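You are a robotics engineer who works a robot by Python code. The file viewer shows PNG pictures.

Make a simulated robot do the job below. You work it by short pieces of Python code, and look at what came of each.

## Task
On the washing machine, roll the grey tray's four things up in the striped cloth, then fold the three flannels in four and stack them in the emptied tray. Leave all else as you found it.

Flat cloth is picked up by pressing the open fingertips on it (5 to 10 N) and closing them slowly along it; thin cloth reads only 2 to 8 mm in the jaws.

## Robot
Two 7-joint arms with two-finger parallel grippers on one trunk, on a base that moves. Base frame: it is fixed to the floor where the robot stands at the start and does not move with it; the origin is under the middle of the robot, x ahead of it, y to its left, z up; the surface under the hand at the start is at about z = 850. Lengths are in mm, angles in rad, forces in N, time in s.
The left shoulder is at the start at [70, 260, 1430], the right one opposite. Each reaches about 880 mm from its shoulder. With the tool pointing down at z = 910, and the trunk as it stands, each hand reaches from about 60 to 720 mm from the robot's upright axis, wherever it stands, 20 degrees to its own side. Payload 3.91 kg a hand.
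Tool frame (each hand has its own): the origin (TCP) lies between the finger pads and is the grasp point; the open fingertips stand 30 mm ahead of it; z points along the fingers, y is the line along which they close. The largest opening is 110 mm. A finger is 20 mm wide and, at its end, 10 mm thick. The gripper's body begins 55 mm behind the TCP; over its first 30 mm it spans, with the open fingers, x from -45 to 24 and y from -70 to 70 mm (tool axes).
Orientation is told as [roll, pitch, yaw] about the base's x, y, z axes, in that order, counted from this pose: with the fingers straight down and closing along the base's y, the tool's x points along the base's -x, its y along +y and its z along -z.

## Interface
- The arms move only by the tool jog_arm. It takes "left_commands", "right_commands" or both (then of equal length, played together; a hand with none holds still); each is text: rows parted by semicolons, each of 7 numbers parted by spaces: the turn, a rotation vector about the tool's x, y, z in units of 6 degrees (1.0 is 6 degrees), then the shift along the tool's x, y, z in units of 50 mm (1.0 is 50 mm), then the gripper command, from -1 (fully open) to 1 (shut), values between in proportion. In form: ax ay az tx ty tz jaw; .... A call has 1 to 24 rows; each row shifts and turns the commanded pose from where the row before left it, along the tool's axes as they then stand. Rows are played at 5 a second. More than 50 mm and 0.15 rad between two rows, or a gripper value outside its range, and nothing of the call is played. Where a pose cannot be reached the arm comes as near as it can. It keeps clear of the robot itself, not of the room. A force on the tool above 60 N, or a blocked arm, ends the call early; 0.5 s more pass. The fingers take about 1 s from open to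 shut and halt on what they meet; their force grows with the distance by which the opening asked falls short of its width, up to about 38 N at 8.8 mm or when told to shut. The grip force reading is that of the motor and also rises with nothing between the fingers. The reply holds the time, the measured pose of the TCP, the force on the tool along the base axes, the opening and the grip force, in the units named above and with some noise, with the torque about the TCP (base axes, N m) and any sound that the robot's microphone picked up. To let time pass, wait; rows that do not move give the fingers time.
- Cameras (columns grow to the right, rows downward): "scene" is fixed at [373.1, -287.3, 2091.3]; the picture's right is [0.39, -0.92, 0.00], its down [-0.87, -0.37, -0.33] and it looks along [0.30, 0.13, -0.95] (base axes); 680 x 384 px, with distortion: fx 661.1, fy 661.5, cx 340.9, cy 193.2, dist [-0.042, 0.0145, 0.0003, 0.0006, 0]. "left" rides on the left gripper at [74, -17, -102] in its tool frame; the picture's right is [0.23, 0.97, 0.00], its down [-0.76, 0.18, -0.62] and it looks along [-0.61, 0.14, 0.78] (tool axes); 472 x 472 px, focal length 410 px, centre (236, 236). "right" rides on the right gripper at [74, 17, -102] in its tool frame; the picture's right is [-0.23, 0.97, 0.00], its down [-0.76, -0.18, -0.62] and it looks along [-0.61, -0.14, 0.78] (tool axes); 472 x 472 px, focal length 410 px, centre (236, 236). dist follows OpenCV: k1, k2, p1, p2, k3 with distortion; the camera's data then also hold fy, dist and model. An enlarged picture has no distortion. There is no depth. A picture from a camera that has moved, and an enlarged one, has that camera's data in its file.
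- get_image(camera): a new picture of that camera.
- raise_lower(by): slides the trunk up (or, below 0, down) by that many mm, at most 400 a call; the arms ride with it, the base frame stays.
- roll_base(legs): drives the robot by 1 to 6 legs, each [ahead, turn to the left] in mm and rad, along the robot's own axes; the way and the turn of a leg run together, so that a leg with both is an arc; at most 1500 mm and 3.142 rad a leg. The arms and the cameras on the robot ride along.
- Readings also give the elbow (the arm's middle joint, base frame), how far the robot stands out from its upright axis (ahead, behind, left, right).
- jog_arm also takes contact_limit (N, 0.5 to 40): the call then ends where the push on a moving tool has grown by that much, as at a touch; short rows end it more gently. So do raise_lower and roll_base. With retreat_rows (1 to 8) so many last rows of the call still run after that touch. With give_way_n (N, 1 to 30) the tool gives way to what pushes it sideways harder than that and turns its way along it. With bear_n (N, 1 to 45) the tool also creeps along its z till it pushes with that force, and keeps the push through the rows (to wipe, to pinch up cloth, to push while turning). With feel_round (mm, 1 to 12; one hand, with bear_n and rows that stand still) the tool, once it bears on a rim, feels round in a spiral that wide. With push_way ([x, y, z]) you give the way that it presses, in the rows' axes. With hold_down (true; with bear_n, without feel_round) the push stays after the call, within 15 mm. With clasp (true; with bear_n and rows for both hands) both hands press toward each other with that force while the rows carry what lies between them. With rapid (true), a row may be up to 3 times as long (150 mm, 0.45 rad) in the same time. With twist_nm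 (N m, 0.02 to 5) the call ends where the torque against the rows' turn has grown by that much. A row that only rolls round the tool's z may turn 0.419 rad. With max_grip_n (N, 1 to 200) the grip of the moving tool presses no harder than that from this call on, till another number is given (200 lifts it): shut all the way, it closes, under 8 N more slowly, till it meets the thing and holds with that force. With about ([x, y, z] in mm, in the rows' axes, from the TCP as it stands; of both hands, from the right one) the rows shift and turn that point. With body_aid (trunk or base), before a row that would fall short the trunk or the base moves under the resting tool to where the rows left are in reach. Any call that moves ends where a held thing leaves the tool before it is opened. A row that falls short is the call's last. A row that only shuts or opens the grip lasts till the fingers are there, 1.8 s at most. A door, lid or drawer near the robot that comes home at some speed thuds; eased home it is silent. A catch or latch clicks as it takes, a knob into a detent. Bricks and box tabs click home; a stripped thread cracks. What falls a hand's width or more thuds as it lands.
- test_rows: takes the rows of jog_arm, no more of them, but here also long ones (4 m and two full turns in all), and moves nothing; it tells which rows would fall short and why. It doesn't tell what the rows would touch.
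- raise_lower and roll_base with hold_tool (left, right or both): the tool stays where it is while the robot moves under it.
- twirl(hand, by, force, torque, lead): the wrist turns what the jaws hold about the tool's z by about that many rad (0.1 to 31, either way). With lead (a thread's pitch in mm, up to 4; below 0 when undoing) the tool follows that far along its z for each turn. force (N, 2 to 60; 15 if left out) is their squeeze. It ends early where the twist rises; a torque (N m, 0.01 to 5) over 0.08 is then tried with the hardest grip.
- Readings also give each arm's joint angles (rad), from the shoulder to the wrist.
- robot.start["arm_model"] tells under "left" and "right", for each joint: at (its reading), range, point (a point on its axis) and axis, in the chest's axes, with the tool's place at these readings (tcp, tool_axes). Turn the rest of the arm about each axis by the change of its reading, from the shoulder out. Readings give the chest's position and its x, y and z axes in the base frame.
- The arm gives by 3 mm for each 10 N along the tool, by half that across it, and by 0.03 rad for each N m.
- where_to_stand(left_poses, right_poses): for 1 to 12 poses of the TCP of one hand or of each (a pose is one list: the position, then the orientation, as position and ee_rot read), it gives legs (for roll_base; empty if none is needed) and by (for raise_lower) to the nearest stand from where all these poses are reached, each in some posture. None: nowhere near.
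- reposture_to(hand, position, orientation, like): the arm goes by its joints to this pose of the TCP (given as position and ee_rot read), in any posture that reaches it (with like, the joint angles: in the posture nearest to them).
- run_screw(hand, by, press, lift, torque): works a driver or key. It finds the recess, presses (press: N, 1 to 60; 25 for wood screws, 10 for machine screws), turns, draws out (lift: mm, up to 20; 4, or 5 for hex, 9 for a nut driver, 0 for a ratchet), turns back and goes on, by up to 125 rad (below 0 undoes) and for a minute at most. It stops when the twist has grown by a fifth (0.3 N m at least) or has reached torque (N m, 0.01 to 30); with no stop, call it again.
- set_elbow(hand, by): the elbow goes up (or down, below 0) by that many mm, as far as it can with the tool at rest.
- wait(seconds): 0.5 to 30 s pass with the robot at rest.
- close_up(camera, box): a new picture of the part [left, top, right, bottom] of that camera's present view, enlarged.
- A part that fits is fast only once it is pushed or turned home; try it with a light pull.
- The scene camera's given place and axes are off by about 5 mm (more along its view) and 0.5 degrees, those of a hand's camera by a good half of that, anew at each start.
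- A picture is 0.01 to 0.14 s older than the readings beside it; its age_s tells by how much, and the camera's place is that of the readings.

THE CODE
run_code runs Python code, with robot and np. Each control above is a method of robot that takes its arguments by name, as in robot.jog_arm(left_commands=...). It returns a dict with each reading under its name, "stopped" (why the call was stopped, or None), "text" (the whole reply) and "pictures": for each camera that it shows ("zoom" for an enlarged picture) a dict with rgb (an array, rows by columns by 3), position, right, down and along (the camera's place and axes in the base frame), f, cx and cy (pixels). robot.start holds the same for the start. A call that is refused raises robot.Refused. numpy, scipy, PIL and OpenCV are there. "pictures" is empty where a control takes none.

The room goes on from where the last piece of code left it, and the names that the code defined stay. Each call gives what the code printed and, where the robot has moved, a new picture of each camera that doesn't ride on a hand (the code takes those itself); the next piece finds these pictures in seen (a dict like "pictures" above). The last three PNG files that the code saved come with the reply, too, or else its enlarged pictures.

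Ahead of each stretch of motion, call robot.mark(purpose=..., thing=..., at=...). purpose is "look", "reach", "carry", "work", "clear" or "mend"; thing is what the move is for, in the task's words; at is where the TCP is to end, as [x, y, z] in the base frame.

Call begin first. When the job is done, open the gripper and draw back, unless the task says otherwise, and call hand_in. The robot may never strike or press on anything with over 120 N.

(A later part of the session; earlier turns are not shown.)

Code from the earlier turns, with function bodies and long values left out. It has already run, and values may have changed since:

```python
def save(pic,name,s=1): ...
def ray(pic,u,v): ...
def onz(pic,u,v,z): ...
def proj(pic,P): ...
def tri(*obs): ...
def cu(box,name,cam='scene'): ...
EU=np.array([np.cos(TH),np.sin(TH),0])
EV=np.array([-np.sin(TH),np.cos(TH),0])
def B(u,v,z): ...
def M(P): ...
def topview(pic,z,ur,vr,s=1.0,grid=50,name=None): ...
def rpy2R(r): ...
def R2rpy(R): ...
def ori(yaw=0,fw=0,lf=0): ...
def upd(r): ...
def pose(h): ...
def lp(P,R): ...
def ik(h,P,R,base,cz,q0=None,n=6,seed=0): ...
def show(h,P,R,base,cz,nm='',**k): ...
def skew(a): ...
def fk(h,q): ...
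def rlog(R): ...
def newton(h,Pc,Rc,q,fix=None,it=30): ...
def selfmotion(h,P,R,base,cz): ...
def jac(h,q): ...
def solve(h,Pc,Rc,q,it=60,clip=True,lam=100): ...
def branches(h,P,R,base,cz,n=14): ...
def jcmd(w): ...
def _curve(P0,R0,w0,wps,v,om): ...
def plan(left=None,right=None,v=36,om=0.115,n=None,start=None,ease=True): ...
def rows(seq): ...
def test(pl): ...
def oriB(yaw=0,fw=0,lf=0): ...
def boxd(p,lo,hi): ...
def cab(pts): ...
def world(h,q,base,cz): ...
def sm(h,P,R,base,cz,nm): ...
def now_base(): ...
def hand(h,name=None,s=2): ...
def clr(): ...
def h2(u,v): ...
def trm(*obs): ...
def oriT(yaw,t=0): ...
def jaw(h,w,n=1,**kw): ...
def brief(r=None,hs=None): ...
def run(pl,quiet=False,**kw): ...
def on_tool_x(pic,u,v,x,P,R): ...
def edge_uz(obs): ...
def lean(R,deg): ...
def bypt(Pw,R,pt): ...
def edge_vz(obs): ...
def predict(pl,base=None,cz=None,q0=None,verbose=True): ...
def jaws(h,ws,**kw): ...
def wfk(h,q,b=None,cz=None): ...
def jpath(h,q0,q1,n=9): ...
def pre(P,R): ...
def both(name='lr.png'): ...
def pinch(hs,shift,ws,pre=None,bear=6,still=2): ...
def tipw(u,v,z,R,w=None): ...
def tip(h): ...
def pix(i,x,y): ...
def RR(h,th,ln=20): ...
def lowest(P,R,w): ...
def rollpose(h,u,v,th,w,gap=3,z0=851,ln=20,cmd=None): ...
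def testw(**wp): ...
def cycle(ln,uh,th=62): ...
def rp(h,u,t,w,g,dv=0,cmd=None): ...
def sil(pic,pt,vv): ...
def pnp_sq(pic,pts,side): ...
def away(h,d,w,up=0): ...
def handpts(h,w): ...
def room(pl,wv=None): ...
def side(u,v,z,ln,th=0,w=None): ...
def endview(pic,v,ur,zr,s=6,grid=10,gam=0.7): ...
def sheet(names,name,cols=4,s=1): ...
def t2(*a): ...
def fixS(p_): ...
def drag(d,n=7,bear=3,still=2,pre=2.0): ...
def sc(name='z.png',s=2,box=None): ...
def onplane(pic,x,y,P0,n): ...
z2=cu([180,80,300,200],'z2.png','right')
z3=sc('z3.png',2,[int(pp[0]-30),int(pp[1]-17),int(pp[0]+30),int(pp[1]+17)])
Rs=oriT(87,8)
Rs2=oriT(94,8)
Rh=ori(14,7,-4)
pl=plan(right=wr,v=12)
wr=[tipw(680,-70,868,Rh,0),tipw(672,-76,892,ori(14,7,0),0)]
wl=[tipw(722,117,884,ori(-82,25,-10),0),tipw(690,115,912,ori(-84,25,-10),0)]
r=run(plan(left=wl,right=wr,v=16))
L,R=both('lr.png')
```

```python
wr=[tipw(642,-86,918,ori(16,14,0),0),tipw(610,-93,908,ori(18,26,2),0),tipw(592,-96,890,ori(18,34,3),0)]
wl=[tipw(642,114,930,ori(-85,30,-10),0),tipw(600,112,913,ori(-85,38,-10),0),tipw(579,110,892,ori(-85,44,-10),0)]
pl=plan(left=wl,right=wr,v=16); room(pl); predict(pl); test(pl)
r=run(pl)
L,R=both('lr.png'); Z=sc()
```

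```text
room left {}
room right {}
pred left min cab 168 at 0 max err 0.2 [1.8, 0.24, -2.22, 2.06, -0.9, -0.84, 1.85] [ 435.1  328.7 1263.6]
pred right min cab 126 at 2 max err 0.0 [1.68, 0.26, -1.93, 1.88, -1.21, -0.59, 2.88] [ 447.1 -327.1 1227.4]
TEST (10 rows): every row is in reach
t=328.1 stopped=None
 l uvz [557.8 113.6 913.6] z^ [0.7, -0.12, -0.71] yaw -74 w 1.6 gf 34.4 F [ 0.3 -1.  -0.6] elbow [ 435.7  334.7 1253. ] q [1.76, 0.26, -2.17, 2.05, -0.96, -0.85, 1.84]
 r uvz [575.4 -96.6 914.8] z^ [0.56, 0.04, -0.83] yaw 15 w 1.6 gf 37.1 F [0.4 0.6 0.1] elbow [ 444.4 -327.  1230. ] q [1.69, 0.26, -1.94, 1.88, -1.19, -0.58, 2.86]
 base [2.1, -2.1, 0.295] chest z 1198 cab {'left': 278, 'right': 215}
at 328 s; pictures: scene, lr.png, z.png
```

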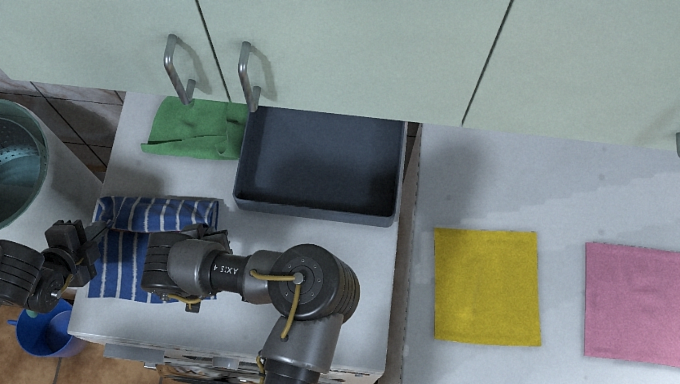

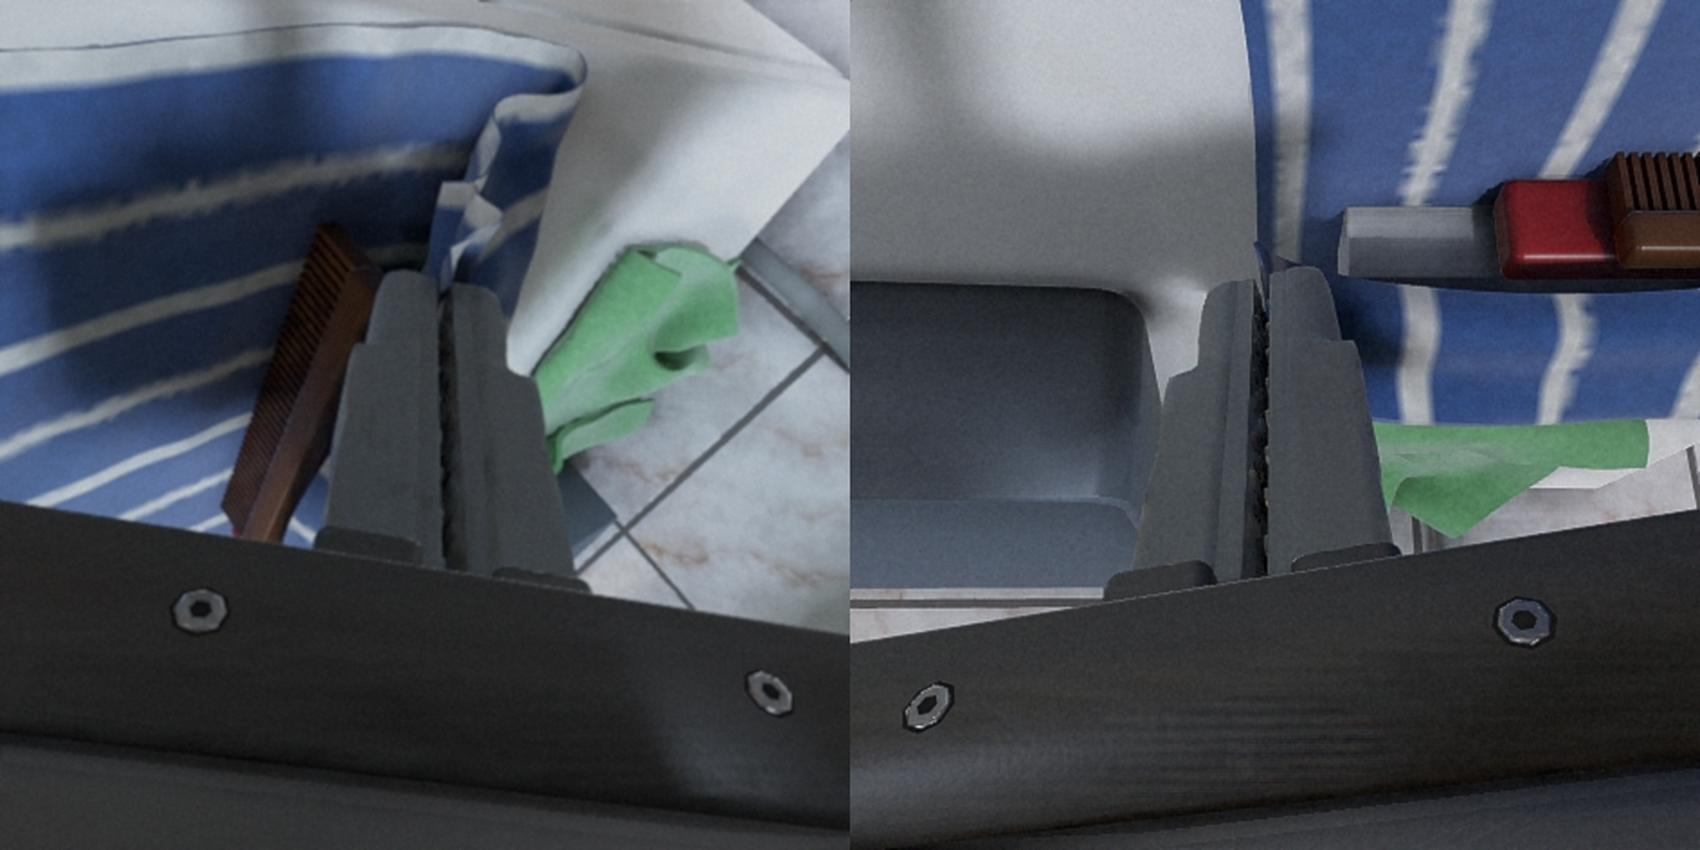

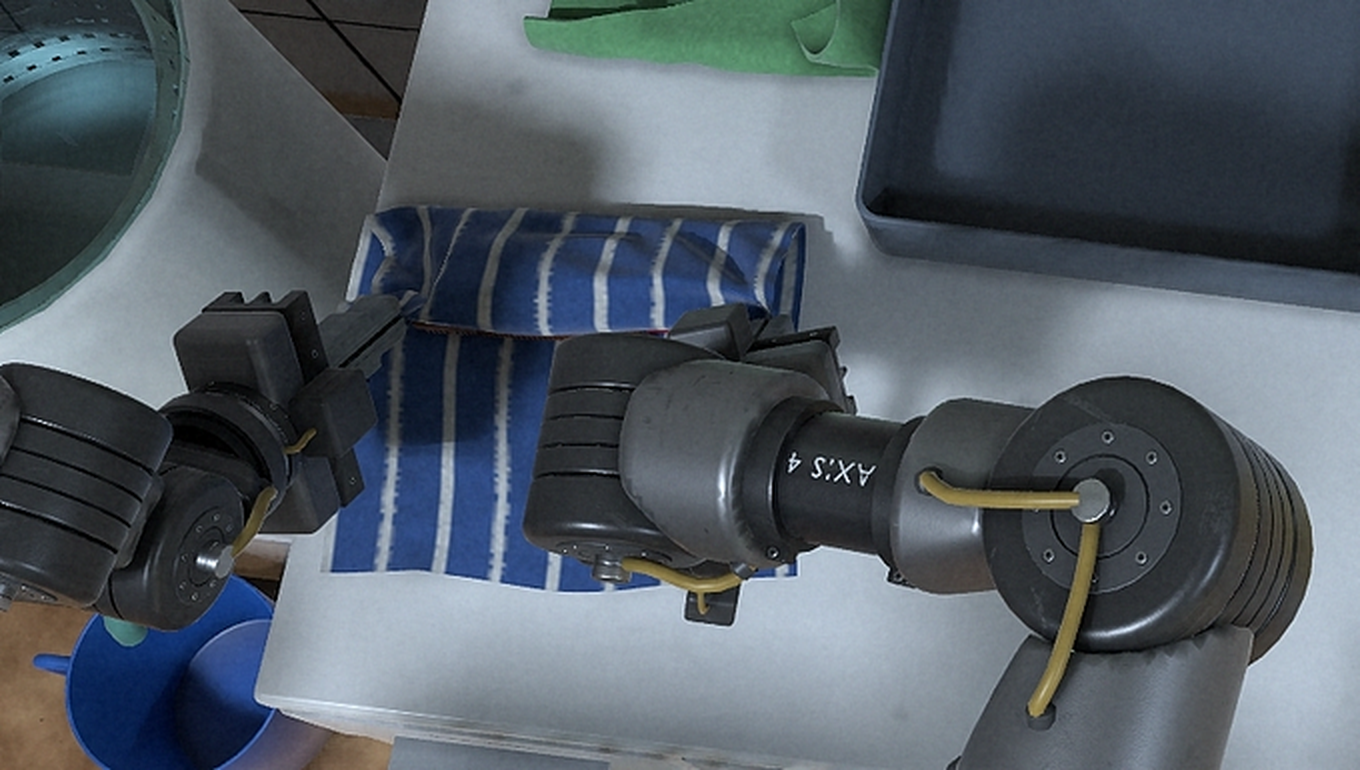

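```python
z1=cu([220,60,472,260],'z1.png','right'); save(z1,'z1.png',2)
z2=cu([100,80,330,310],'z2.png','left'); save(z2,'z2.png',2)
z4=fixS(robot.close_up(camera='scene',box=[85,175,229,256])['pictures']['zoom']); topview(z4,875,(560,680),(-120,160),4,10,'a.png')
```

```text
at 328 s; pictures: z1.png, z2.png, a.png
```

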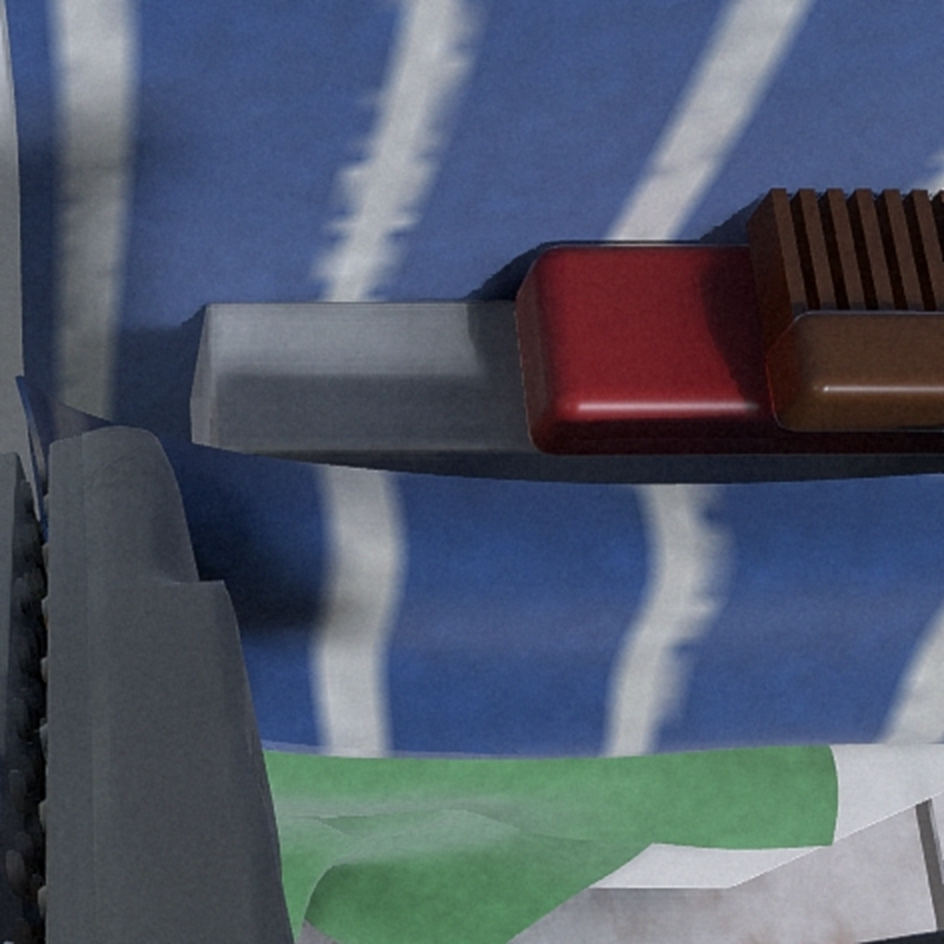

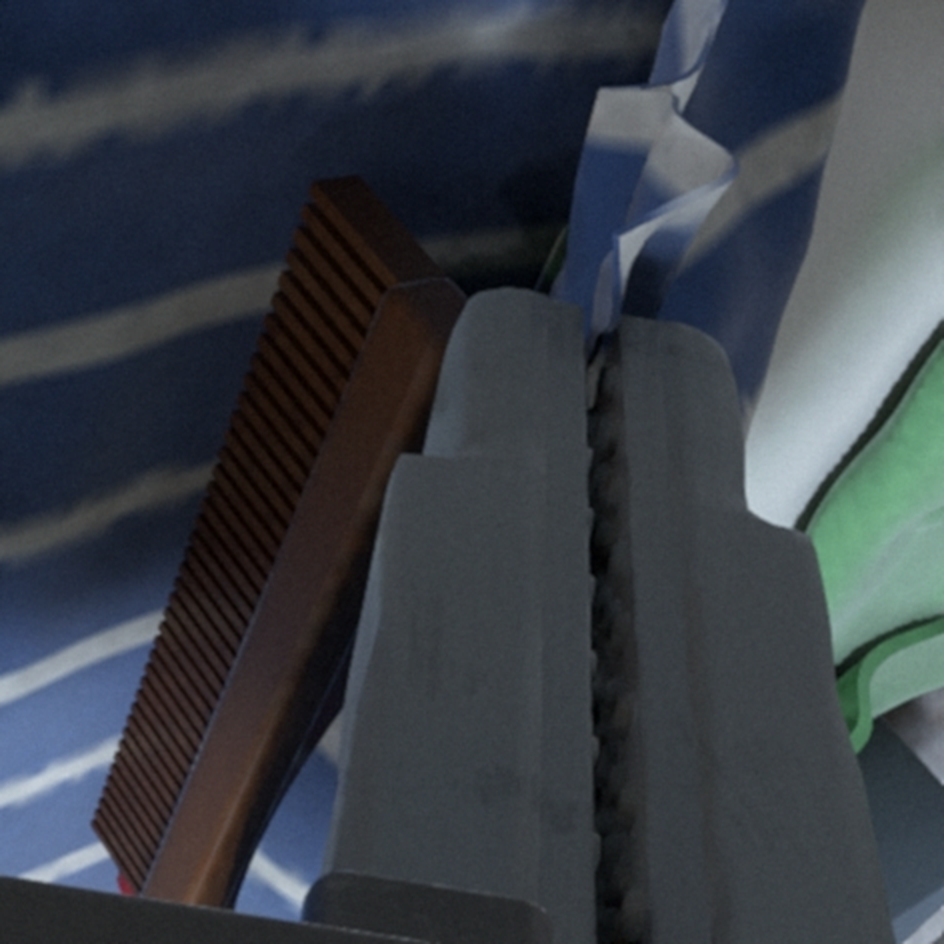

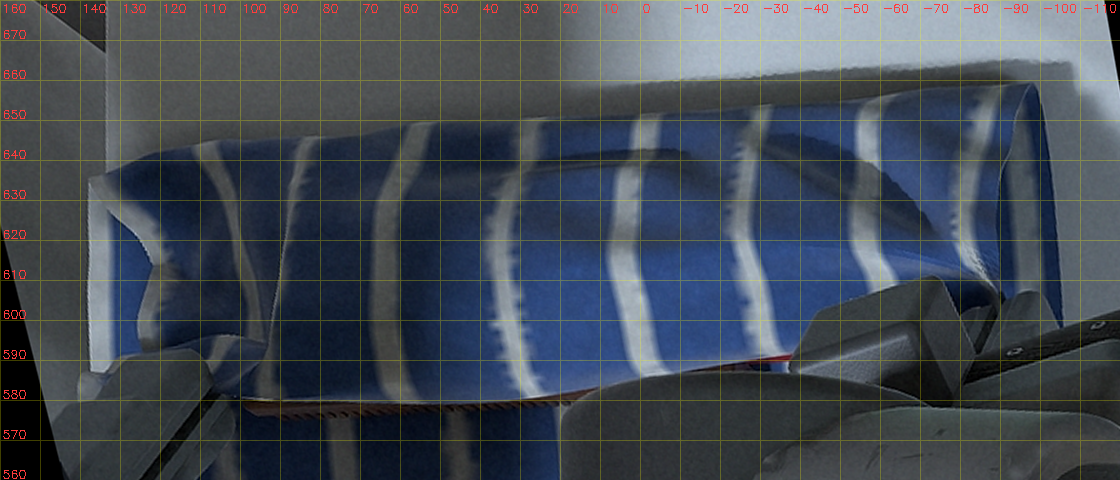

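```python
wr=[tipw(612,-93,910,ori(18,26,2),0),tipw(648,-86,918,ori(16,14,0),0),tipw(680,-78,892,ori(14,7,0),0),tipw(688,-72,864,Rh,0)]
wl=[tipw(603,112,915,ori(-85,38,-10),0),tipw(648,114,930,ori(-85,30,-10),0),tipw(695,116,912,ori(-84,25,-10),0),tipw(727,117,876,ori(-82,25,-10),0)]
pl=plan(left=wl,right=wr,v=20); room(pl)
robot.mark(purpose='mend',thing='striped cloth',at=wr[-1][0].tolist())
r=run(pl,quiet=True)
Rt=oriT(94,6)
wr=[tipw(688,-73,866,Rh,22),tipw(686,-74,893,ori(18,7,-2),24),tipw(650,-35,905,ori(58,4,4),12),tipw(606,22,893,oriT(90,6),3),tipw(603.5,30,880,Rt,3)]
pl=plan(right=wr,v=26); room(pl); predict(pl)
robot.mark(purpose='mend',thing='comb',at=wr[-1][0].tolist())
r=run(pl)
L,R=both('lr.png'); topview(R,872,(560,680),(-110,150),4,10,'a.png')
```

```text
room left {}
room right {('finger', 'machine'): (np.float64(12.7), 11.0)}
room right {('finger', 'machine'): (np.float64(13.3), 0.0)}
pred right min cab 128 at 6 max err 0.2 [1.75, -0.17, -2.14, 1.03, -1.01, 0.48, 1.24] [ 439.3 -168.8 1245.3]
t=334.5 stopped=None
 l uvz [714.5 122.1 902.4] z^ [0.42, -0.16, -0.89] yaw -77 w 1.6 gf 34.3 F [-0.1 -0.7  0. ] elbow [ 442.6  311.9 1228. ] q [1.69, 0.2, -2.11, 1.2, -0.76, -0.01, 1.25]
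 r uvz [603.6  27.2 909.2] z^ [-0.01, 0.1, -0.99] yaw 94 w 3.5 gf 0.0 F [0.1 0.2 0.1] elbow [ 437.2 -165.5 1248. ] q [1.75, -0.17, -2.17, 1.03, -0.99, 0.5, 1.25]
 base [2.0, -2.1, 0.295] chest z 1198 cab {'left': 188, 'right': 168}
at 334 s; pictures: scene, lr.png, a.png
```

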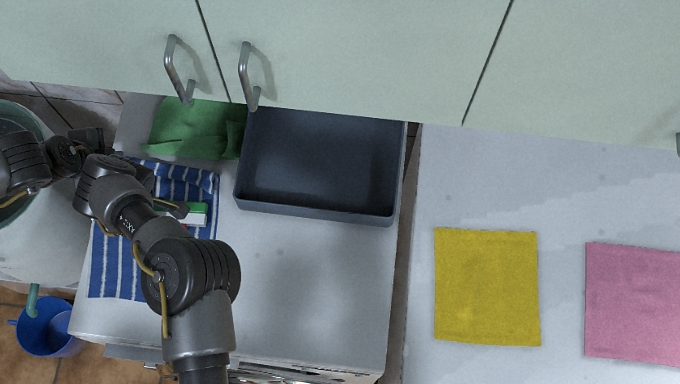

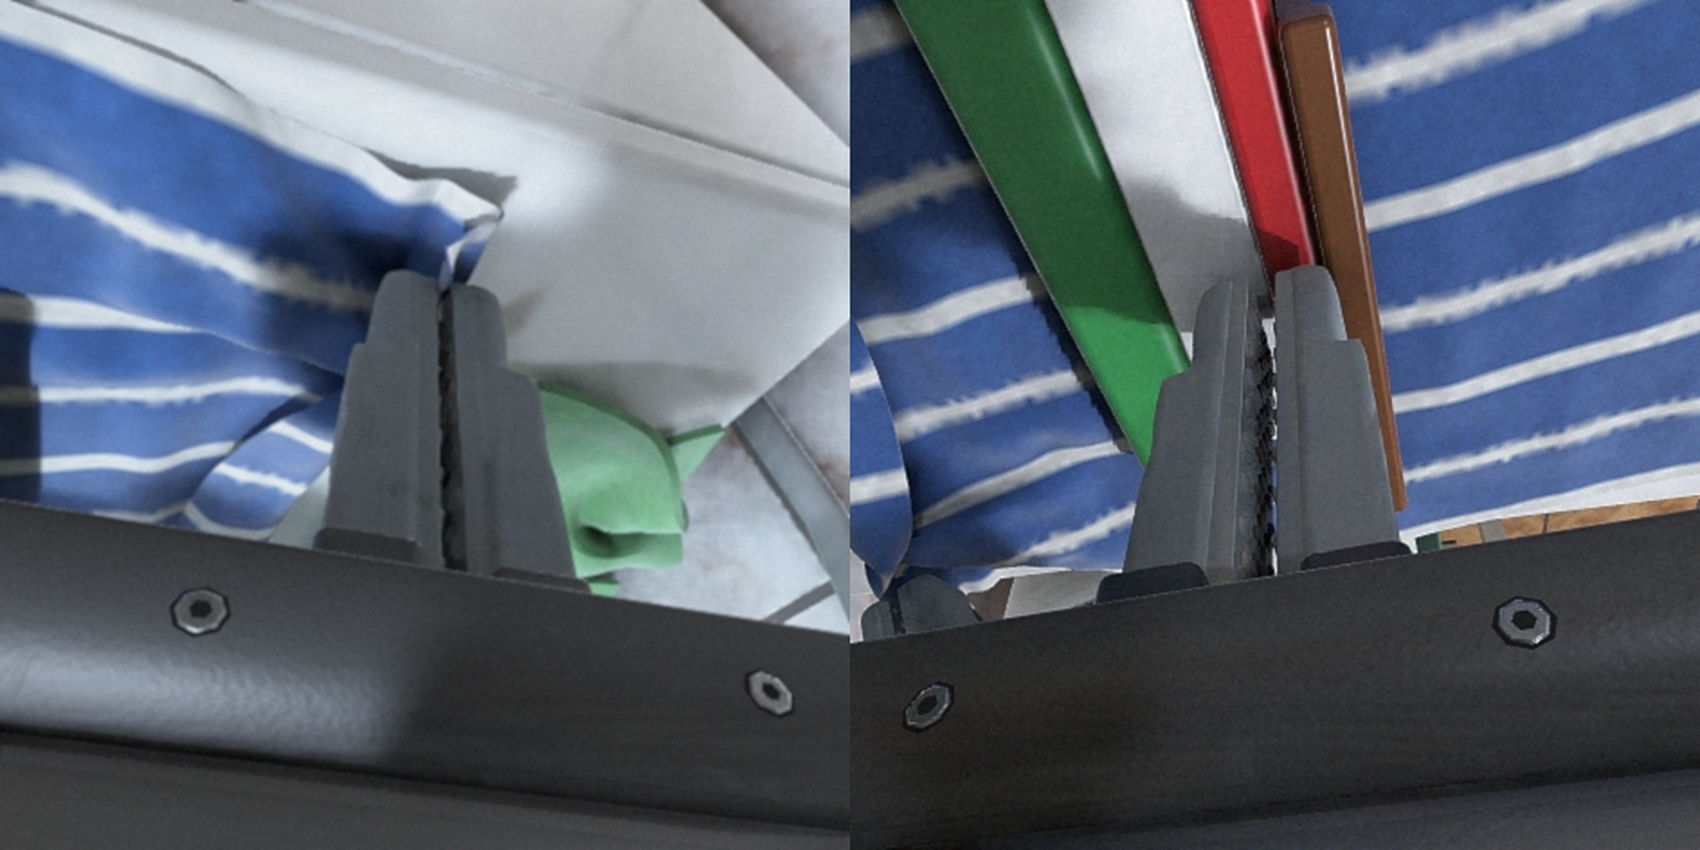

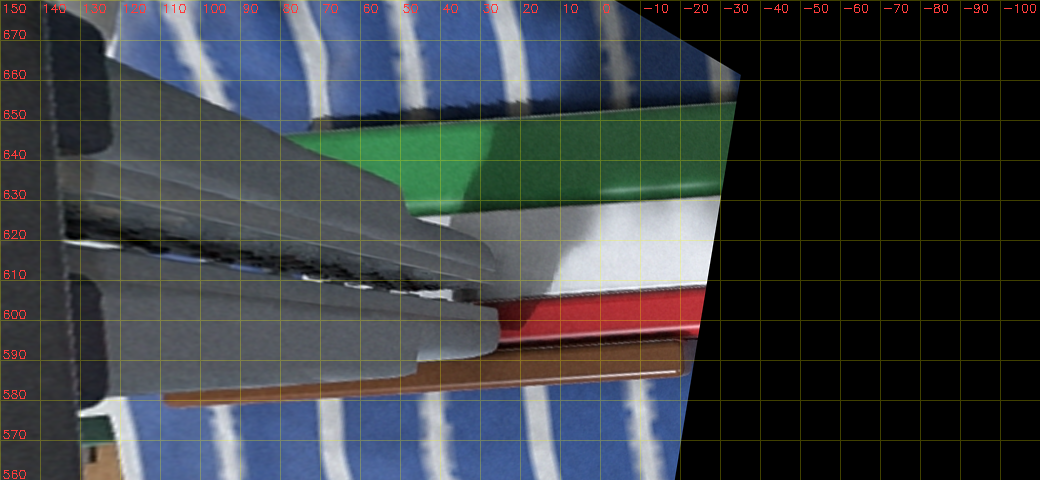

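```python
ACT=['right']
Rt=oriT(94,2)
du=lambda v_:(30-v_)*0.07
wr=[tipw(585,38,880,Rt,30),tipw(574.5,42,876,Rt,42),tipw(573,42,873,Rt,42),tipw(557,41,873,Rt,42)]
pl=plan(right=wr,v=7); print(len(pl['right']))
r=run(pl,contact_limit=4)
R=hand('right','r.png'); topview(R,860,(520,640),(-110,150),4,10,'a.png')
```

```text
10
t=337.1 stopped=None
 r uvz [557.3  39.9 903.1] z^ [-0.01, 0.03, -1.0] yaw 94 w 42.5 gf 0.1 F [0.2 0.2 0.2] elbow [ 435.4 -160.9 1253. ] q [1.76, -0.18, -2.11, 1.2, -1.06, 0.39, 1.38]
 base [2.1, -2.1, 0.295] chest z 1198 cab {'left': 188, 'right': 191}
at 337 s; pictures: scene, r.png, a.png
```

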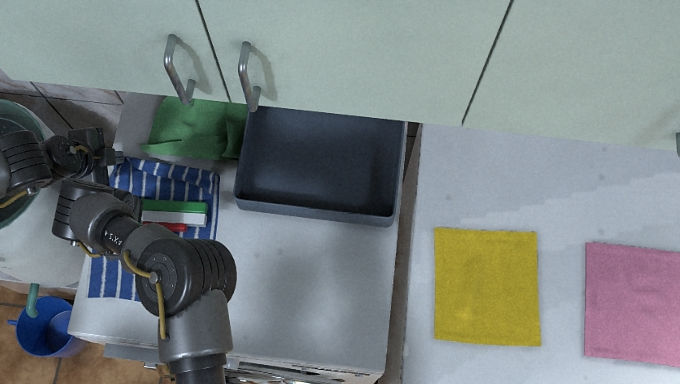

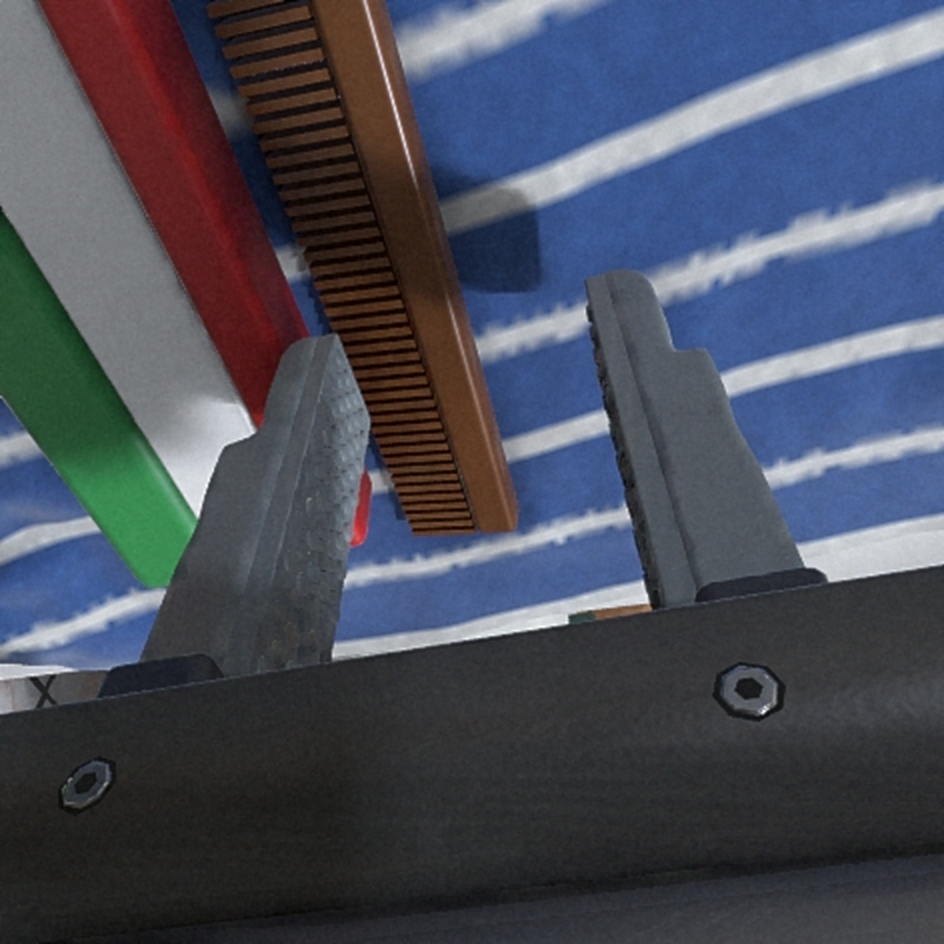

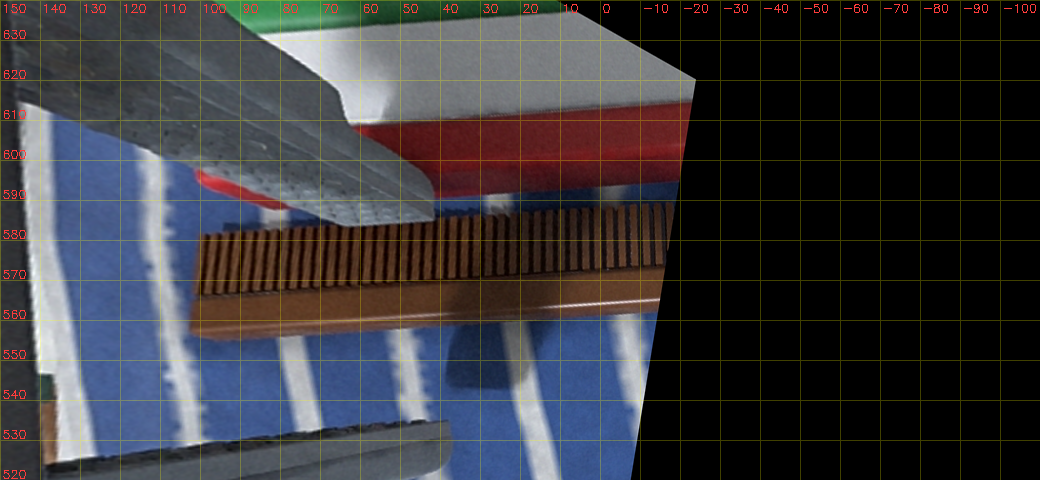

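```python
r=run(plan(right=[tipw(551,40,862.5,Rt,42)],v=8),quiet=True)
r=drag({'right':-11*EU-0.8*EV},n=3,bear=1.5,still=1,pre=1.5)
R=hand('right','r.png'); topview(R,860,(520,640),(-110,150),4,10,'a.png')
```

```text
t=339.9 stopped=None
 r uvz [539.9  38.2 889.5] z^ [0.0, 0.04, -1.0] yaw 94 w 42.5 gf 0.1 F [0.6 0.  2.6] elbow [ 438.  -169.9 1246. ] q [1.74, -0.16, -2.08, 1.3, -1.05, 0.3, 1.44]
 base [2.1, -2.1, 0.295] chest z 1198 cab {'left': 188, 'right': 199}
at 340 s; pictures: scene, r.png, a.png
```

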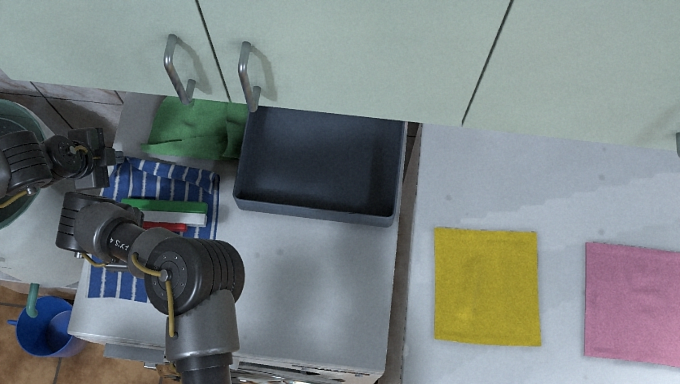

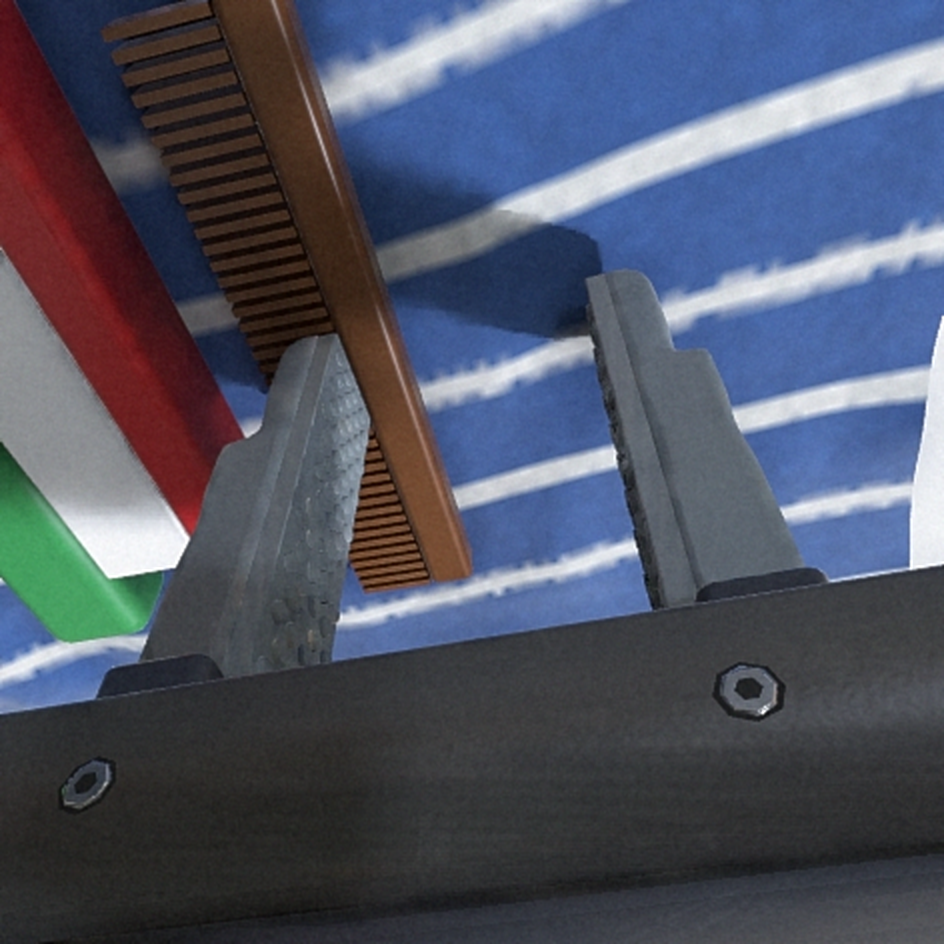

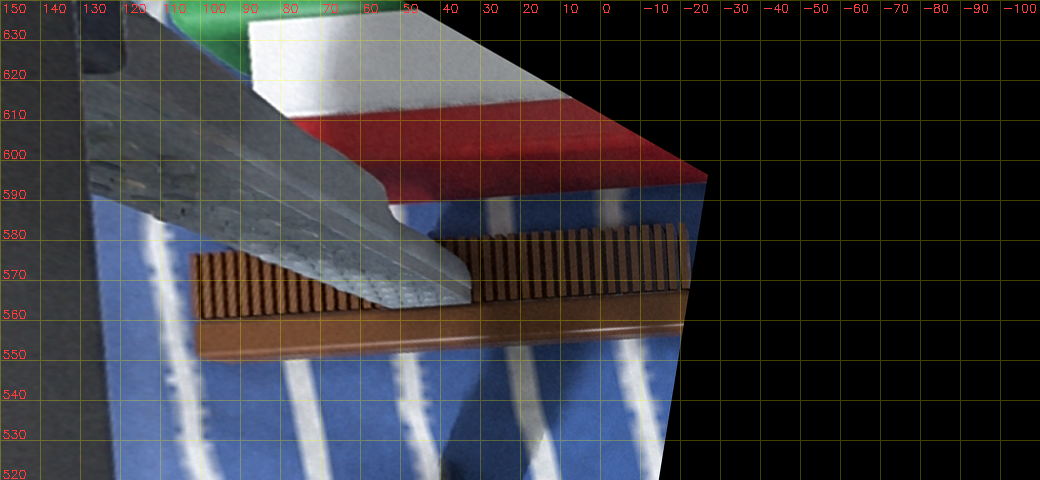

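```python
wr=[tipw(543,39,865,Rt,42),tipw(561,39.5,866,Rt,34),tipw(565.5,40,862,Rt,32),tipw(565.5,40,853.8,Rt,32)]
robot.mark(purpose='reach',thing='comb',at=wr[-1][0].tolist())
r=run(plan(right=wr,v=7),contact_limit=3)
if not r['stopped']:
    r=jaw('right',20); brief(r)
R=hand('right','r.png')
```

```text
t=342.0 stopped=None
 r uvz [565.8  39.1 883.1] z^ [-0.01, 0.03, -1.0] yaw 94 w 31.6 gf 0.1 F [-0.4  0.1  0.4] elbow [ 435.8 -155.8 1236. ] q [1.72, -0.2, -2.13, 1.14, -1.05, 0.38, 1.34]
 base [2.1, -2.1, 0.295] chest z 1198 cab {'left': 188, 'right': 201}
t=342.9 stopped=None
 r uvz [566.   39.2 882.8] z^ [-0.01, 0.03, -1.0] yaw 94 w 25.7 gf 23.1 F [-0.   0.3  0.1] elbow [ 435.8 -155.8 1235. ] q [1.72, -0.2, -2.13, 1.13, -1.05, 0.38, 1.34]
 base [2.1, -2.1, 0.295] chest z 1198 cab {'left': 188, 'right': 201}
at 343 s; pictures: scene, r.png
```

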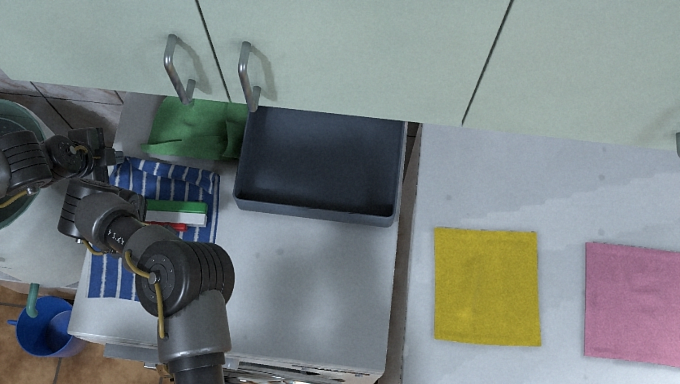

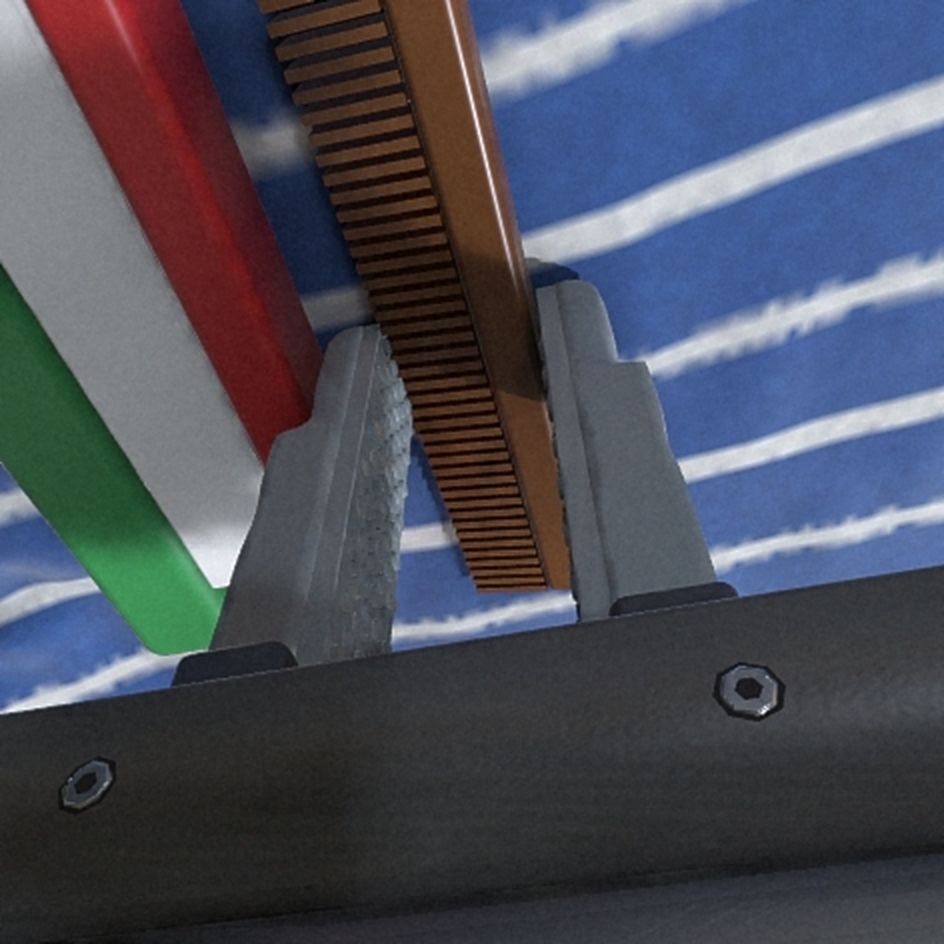

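```python
Rt2=oriT(94,3)
wr=[tipw(565.5,40,868,Rt,20),tipw(580,35,886,Rt,20),tipw(630,16,888,Rt2,20),tipw(641.5,12,879,Rt2,20)]
robot.mark(purpose='carry',thing='comb',at=tipw(641.5,12,874,Rt2,20)[0].tolist())
r=run(plan(right=wr,v=18))
R=hand('right','r.png'); topview(R,872,(560,680),(-110,150),4,10,'a.png')
```

```text
t=344.9 stopped=None
 r uvz [641.2   9.5 909.3] z^ [-0.0, 0.05, -1.0] yaw 94 w 25.7 gf 23.4 F [0.  0.1 0.1] elbow [ 429.6 -134.2 1227. ] q [1.71, -0.27, -2.3, 0.74, -1.04, 0.66, 1.09]
 base [2.0, -2.1, 0.295] chest z 1198 cab {'left': 188, 'right': 162}
at 345 s; pictures: scene, r.png, a.png
```

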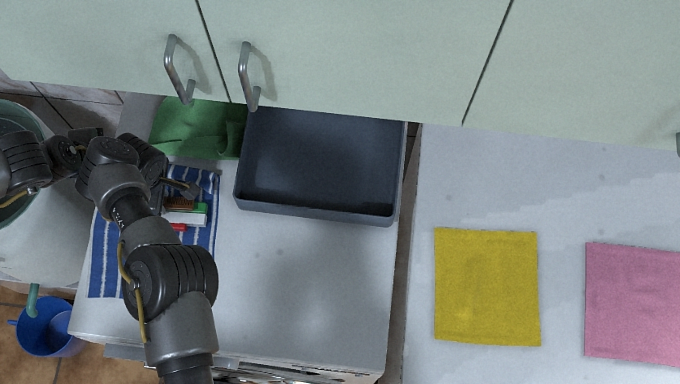

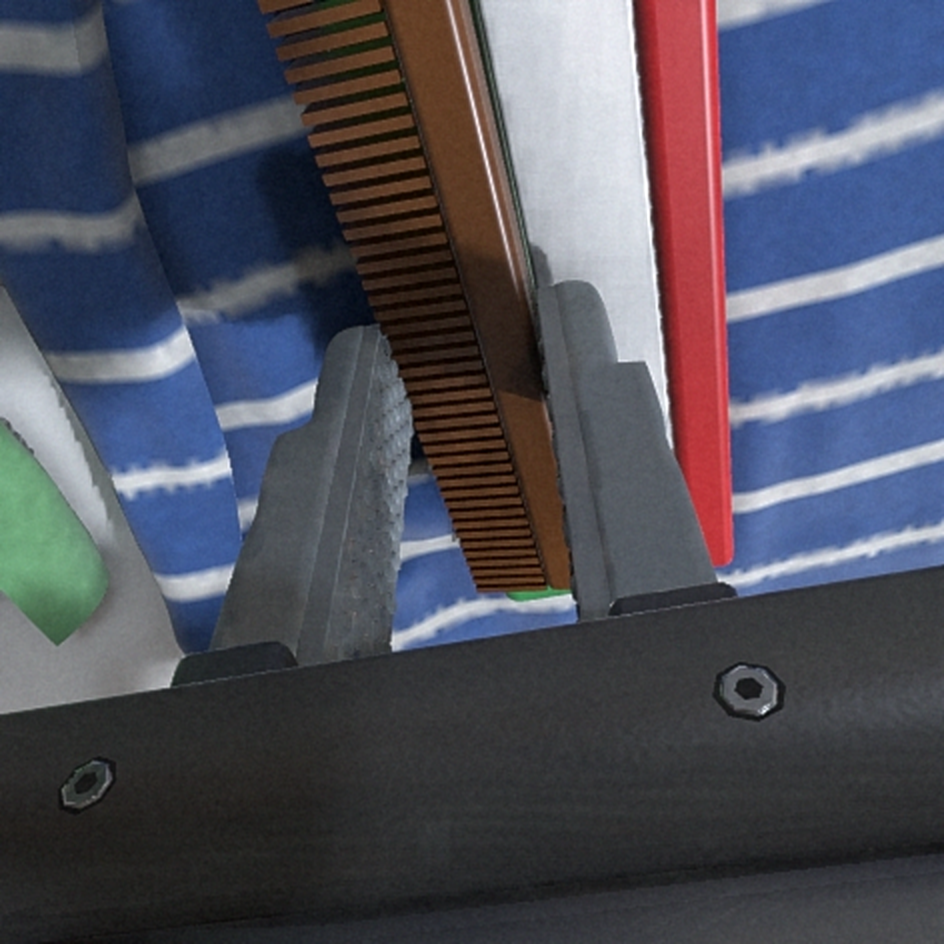

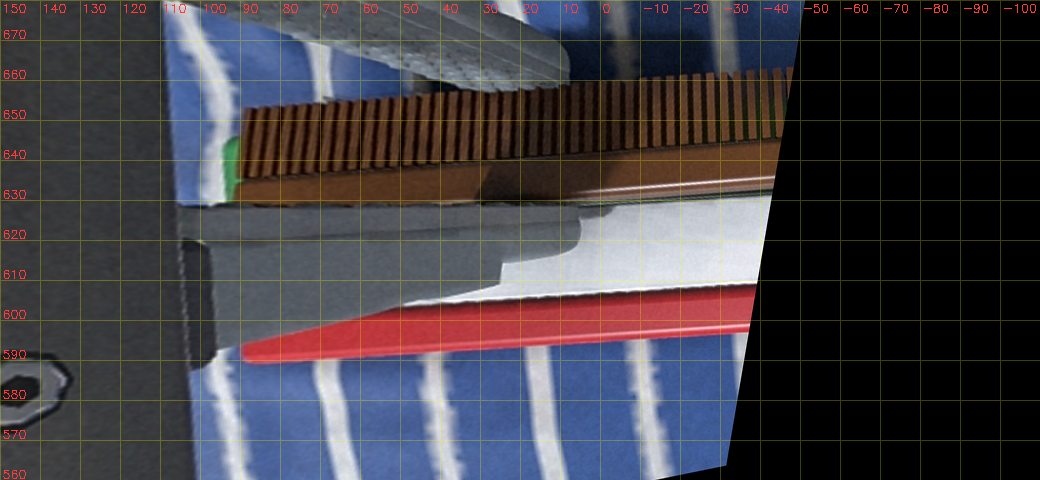

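```python
r=run(plan(right=[tipw(641.5,12,873,Rt2,20)],v=3,ease=False),contact_limit=1.5)
r=jaw('right',33)
Rt3=oriT(94,6)
wr=[tipw(640,12,880,Rt2,36),tipw(629,11,884,Rt3,66),tipw(625,10,878,Rt3,74),tipw(625,10,857,Rt3,72)]
robot.mark(purpose='reach',thing='the four things',at=wr[-1][0].tolist())
r=run(plan(right=wr,v=10),contact_limit=4)
R=hand('right','r.png'); topview(R,872,(560,680),(-110,150),4,10,'a.png')
```

```text
t=346.3 stopped=stopped in row 3 (right hand): the force on the tool changed by as much as was asked; the commanded pose now l
 r uvz [641.8  10.4 903.8] z^ [-0.0, 0.05, -1.0] yaw 94 w 25.7 gf 23.6 F [-0.1 -0.1  0.6] elbow [ 428.5 -130.7 1222. ] q [1.7, -0.28, -2.31, 0.72, -1.03, 0.67, 1.09]
 base [2.1, -2.1, 0.295] chest z 1198 cab {'left': 188, 'right': 168}
t=349.2 stopped=None
 r uvz [625.1   7.3 887.1] z^ [-0.01, 0.11, -0.99] yaw 94 w 73.7 gf 0.1 F [-0.   0.2  0.2] elbow [ 439.8 -167.3 1222. ] q [1.68, -0.17, -2.18, 0.9, -1.01, 0.51, 1.13]
 base [2.1, -2.1, 0.295] chest z 1198 cab {'left': 188, 'right': 178}
at 349 s; pictures: scene, r.png, a.png
```

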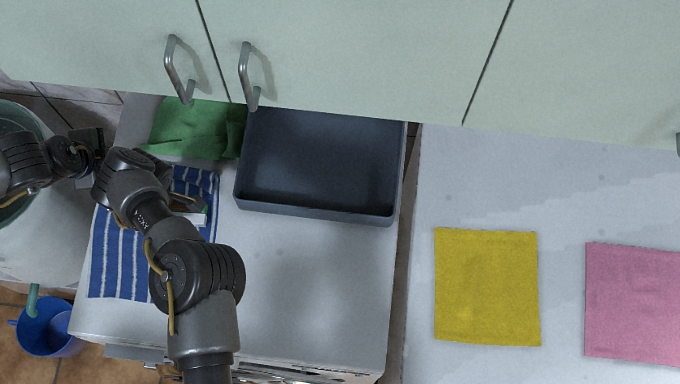

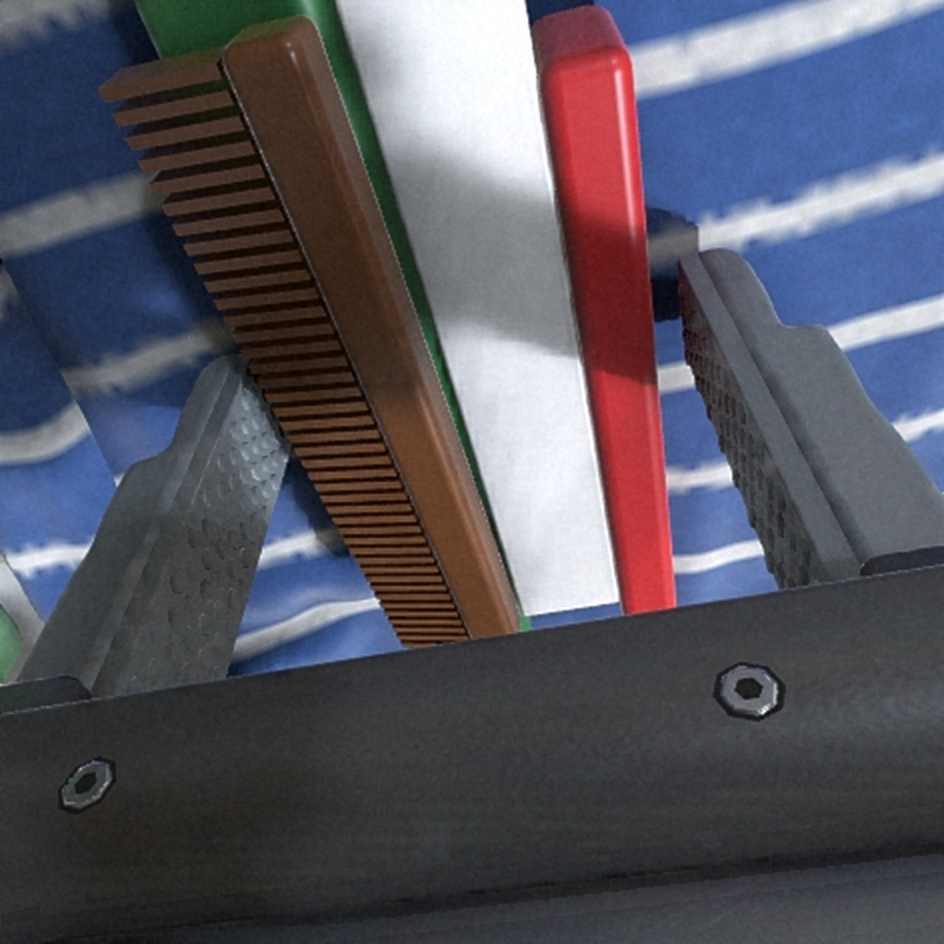

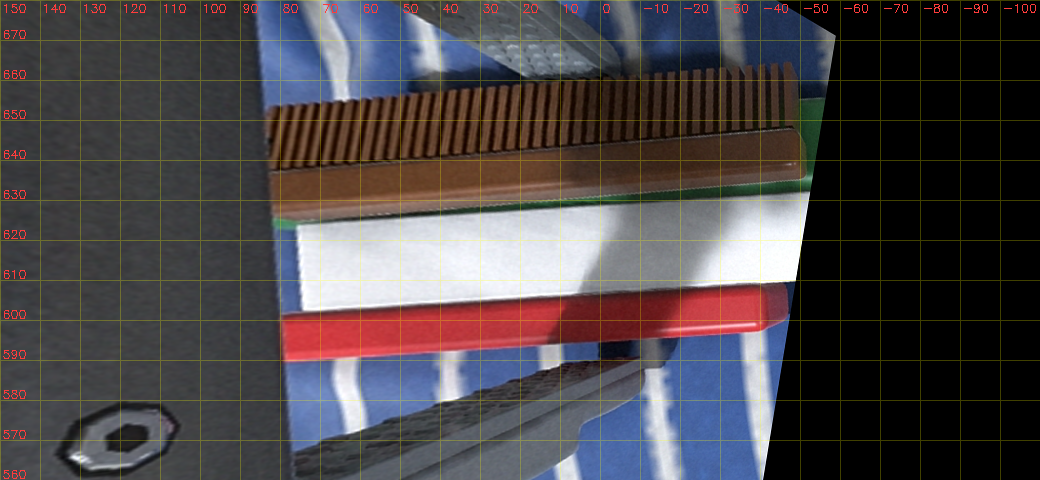

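```python
wr=[tipw(624.5,10,857,Rt3,59),tipw(621,11,857,Rt3,58.5),tipw(611,14,857,Rt3,58.5)]
robot.mark(purpose='carry',thing='the four things',at=wr[-1][0].tolist())
r=run(plan(right=wr[:1],n=1,ease=False),quiet=True)
r=run(plan(right=wr[1:],v=5))
R0_=hand('right','r0.png')
r=jaw('right',70)
wr=[tipw(611,14,882,Rt3,72),tipw(620,2,900,oriT(86,8),66),tipw(660,-55,898,ori(48,8,2),40),tipw(684,-78,885,ori(22,8,-3),30)]
robot.mark(purpose='reach',thing='striped cloth',at=tipw(688,-78,856,Rh,30)[0].tolist())
r=run(plan(right=wr,v=26))
L,R=both('lr.png'); topview(R,862,(630,730),(-130,-20),7,10,'a.png')
```

```text
t=351.4 stopped=None
 r uvz [611.7  11.  887.1] z^ [0.0, 0.1, -1.0] yaw 94 w 58.9 gf 0.1 F [0.6 0.1 0.2] elbow [ 441.4 -176.1 1226. ] q [1.69, -0.14, -2.14, 1.0, -1.02, 0.44, 1.18]
 base [2.1, -2.1, 0.295] chest z 1198 cab {'left': 188, 'right': 181}
t=355.2 stopped=None
 r uvz [681.4 -76.4 915. ] z^ [0.13, -0.05, -0.99] yaw 22 w 29.6 gf 0.1 F [-0.2  0.2  0.3] elbow [ 444.6 -186.5 1213. ] q [1.64, -0.11, -2.0, 0.69, -1.29, 0.25, 2.04]
 base [2.1, -2.1, 0.295] chest z 1199 cab {'left': 189, 'right': 141}
at 355 s; pictures: scene, r0.png, lr.png, a.png
```

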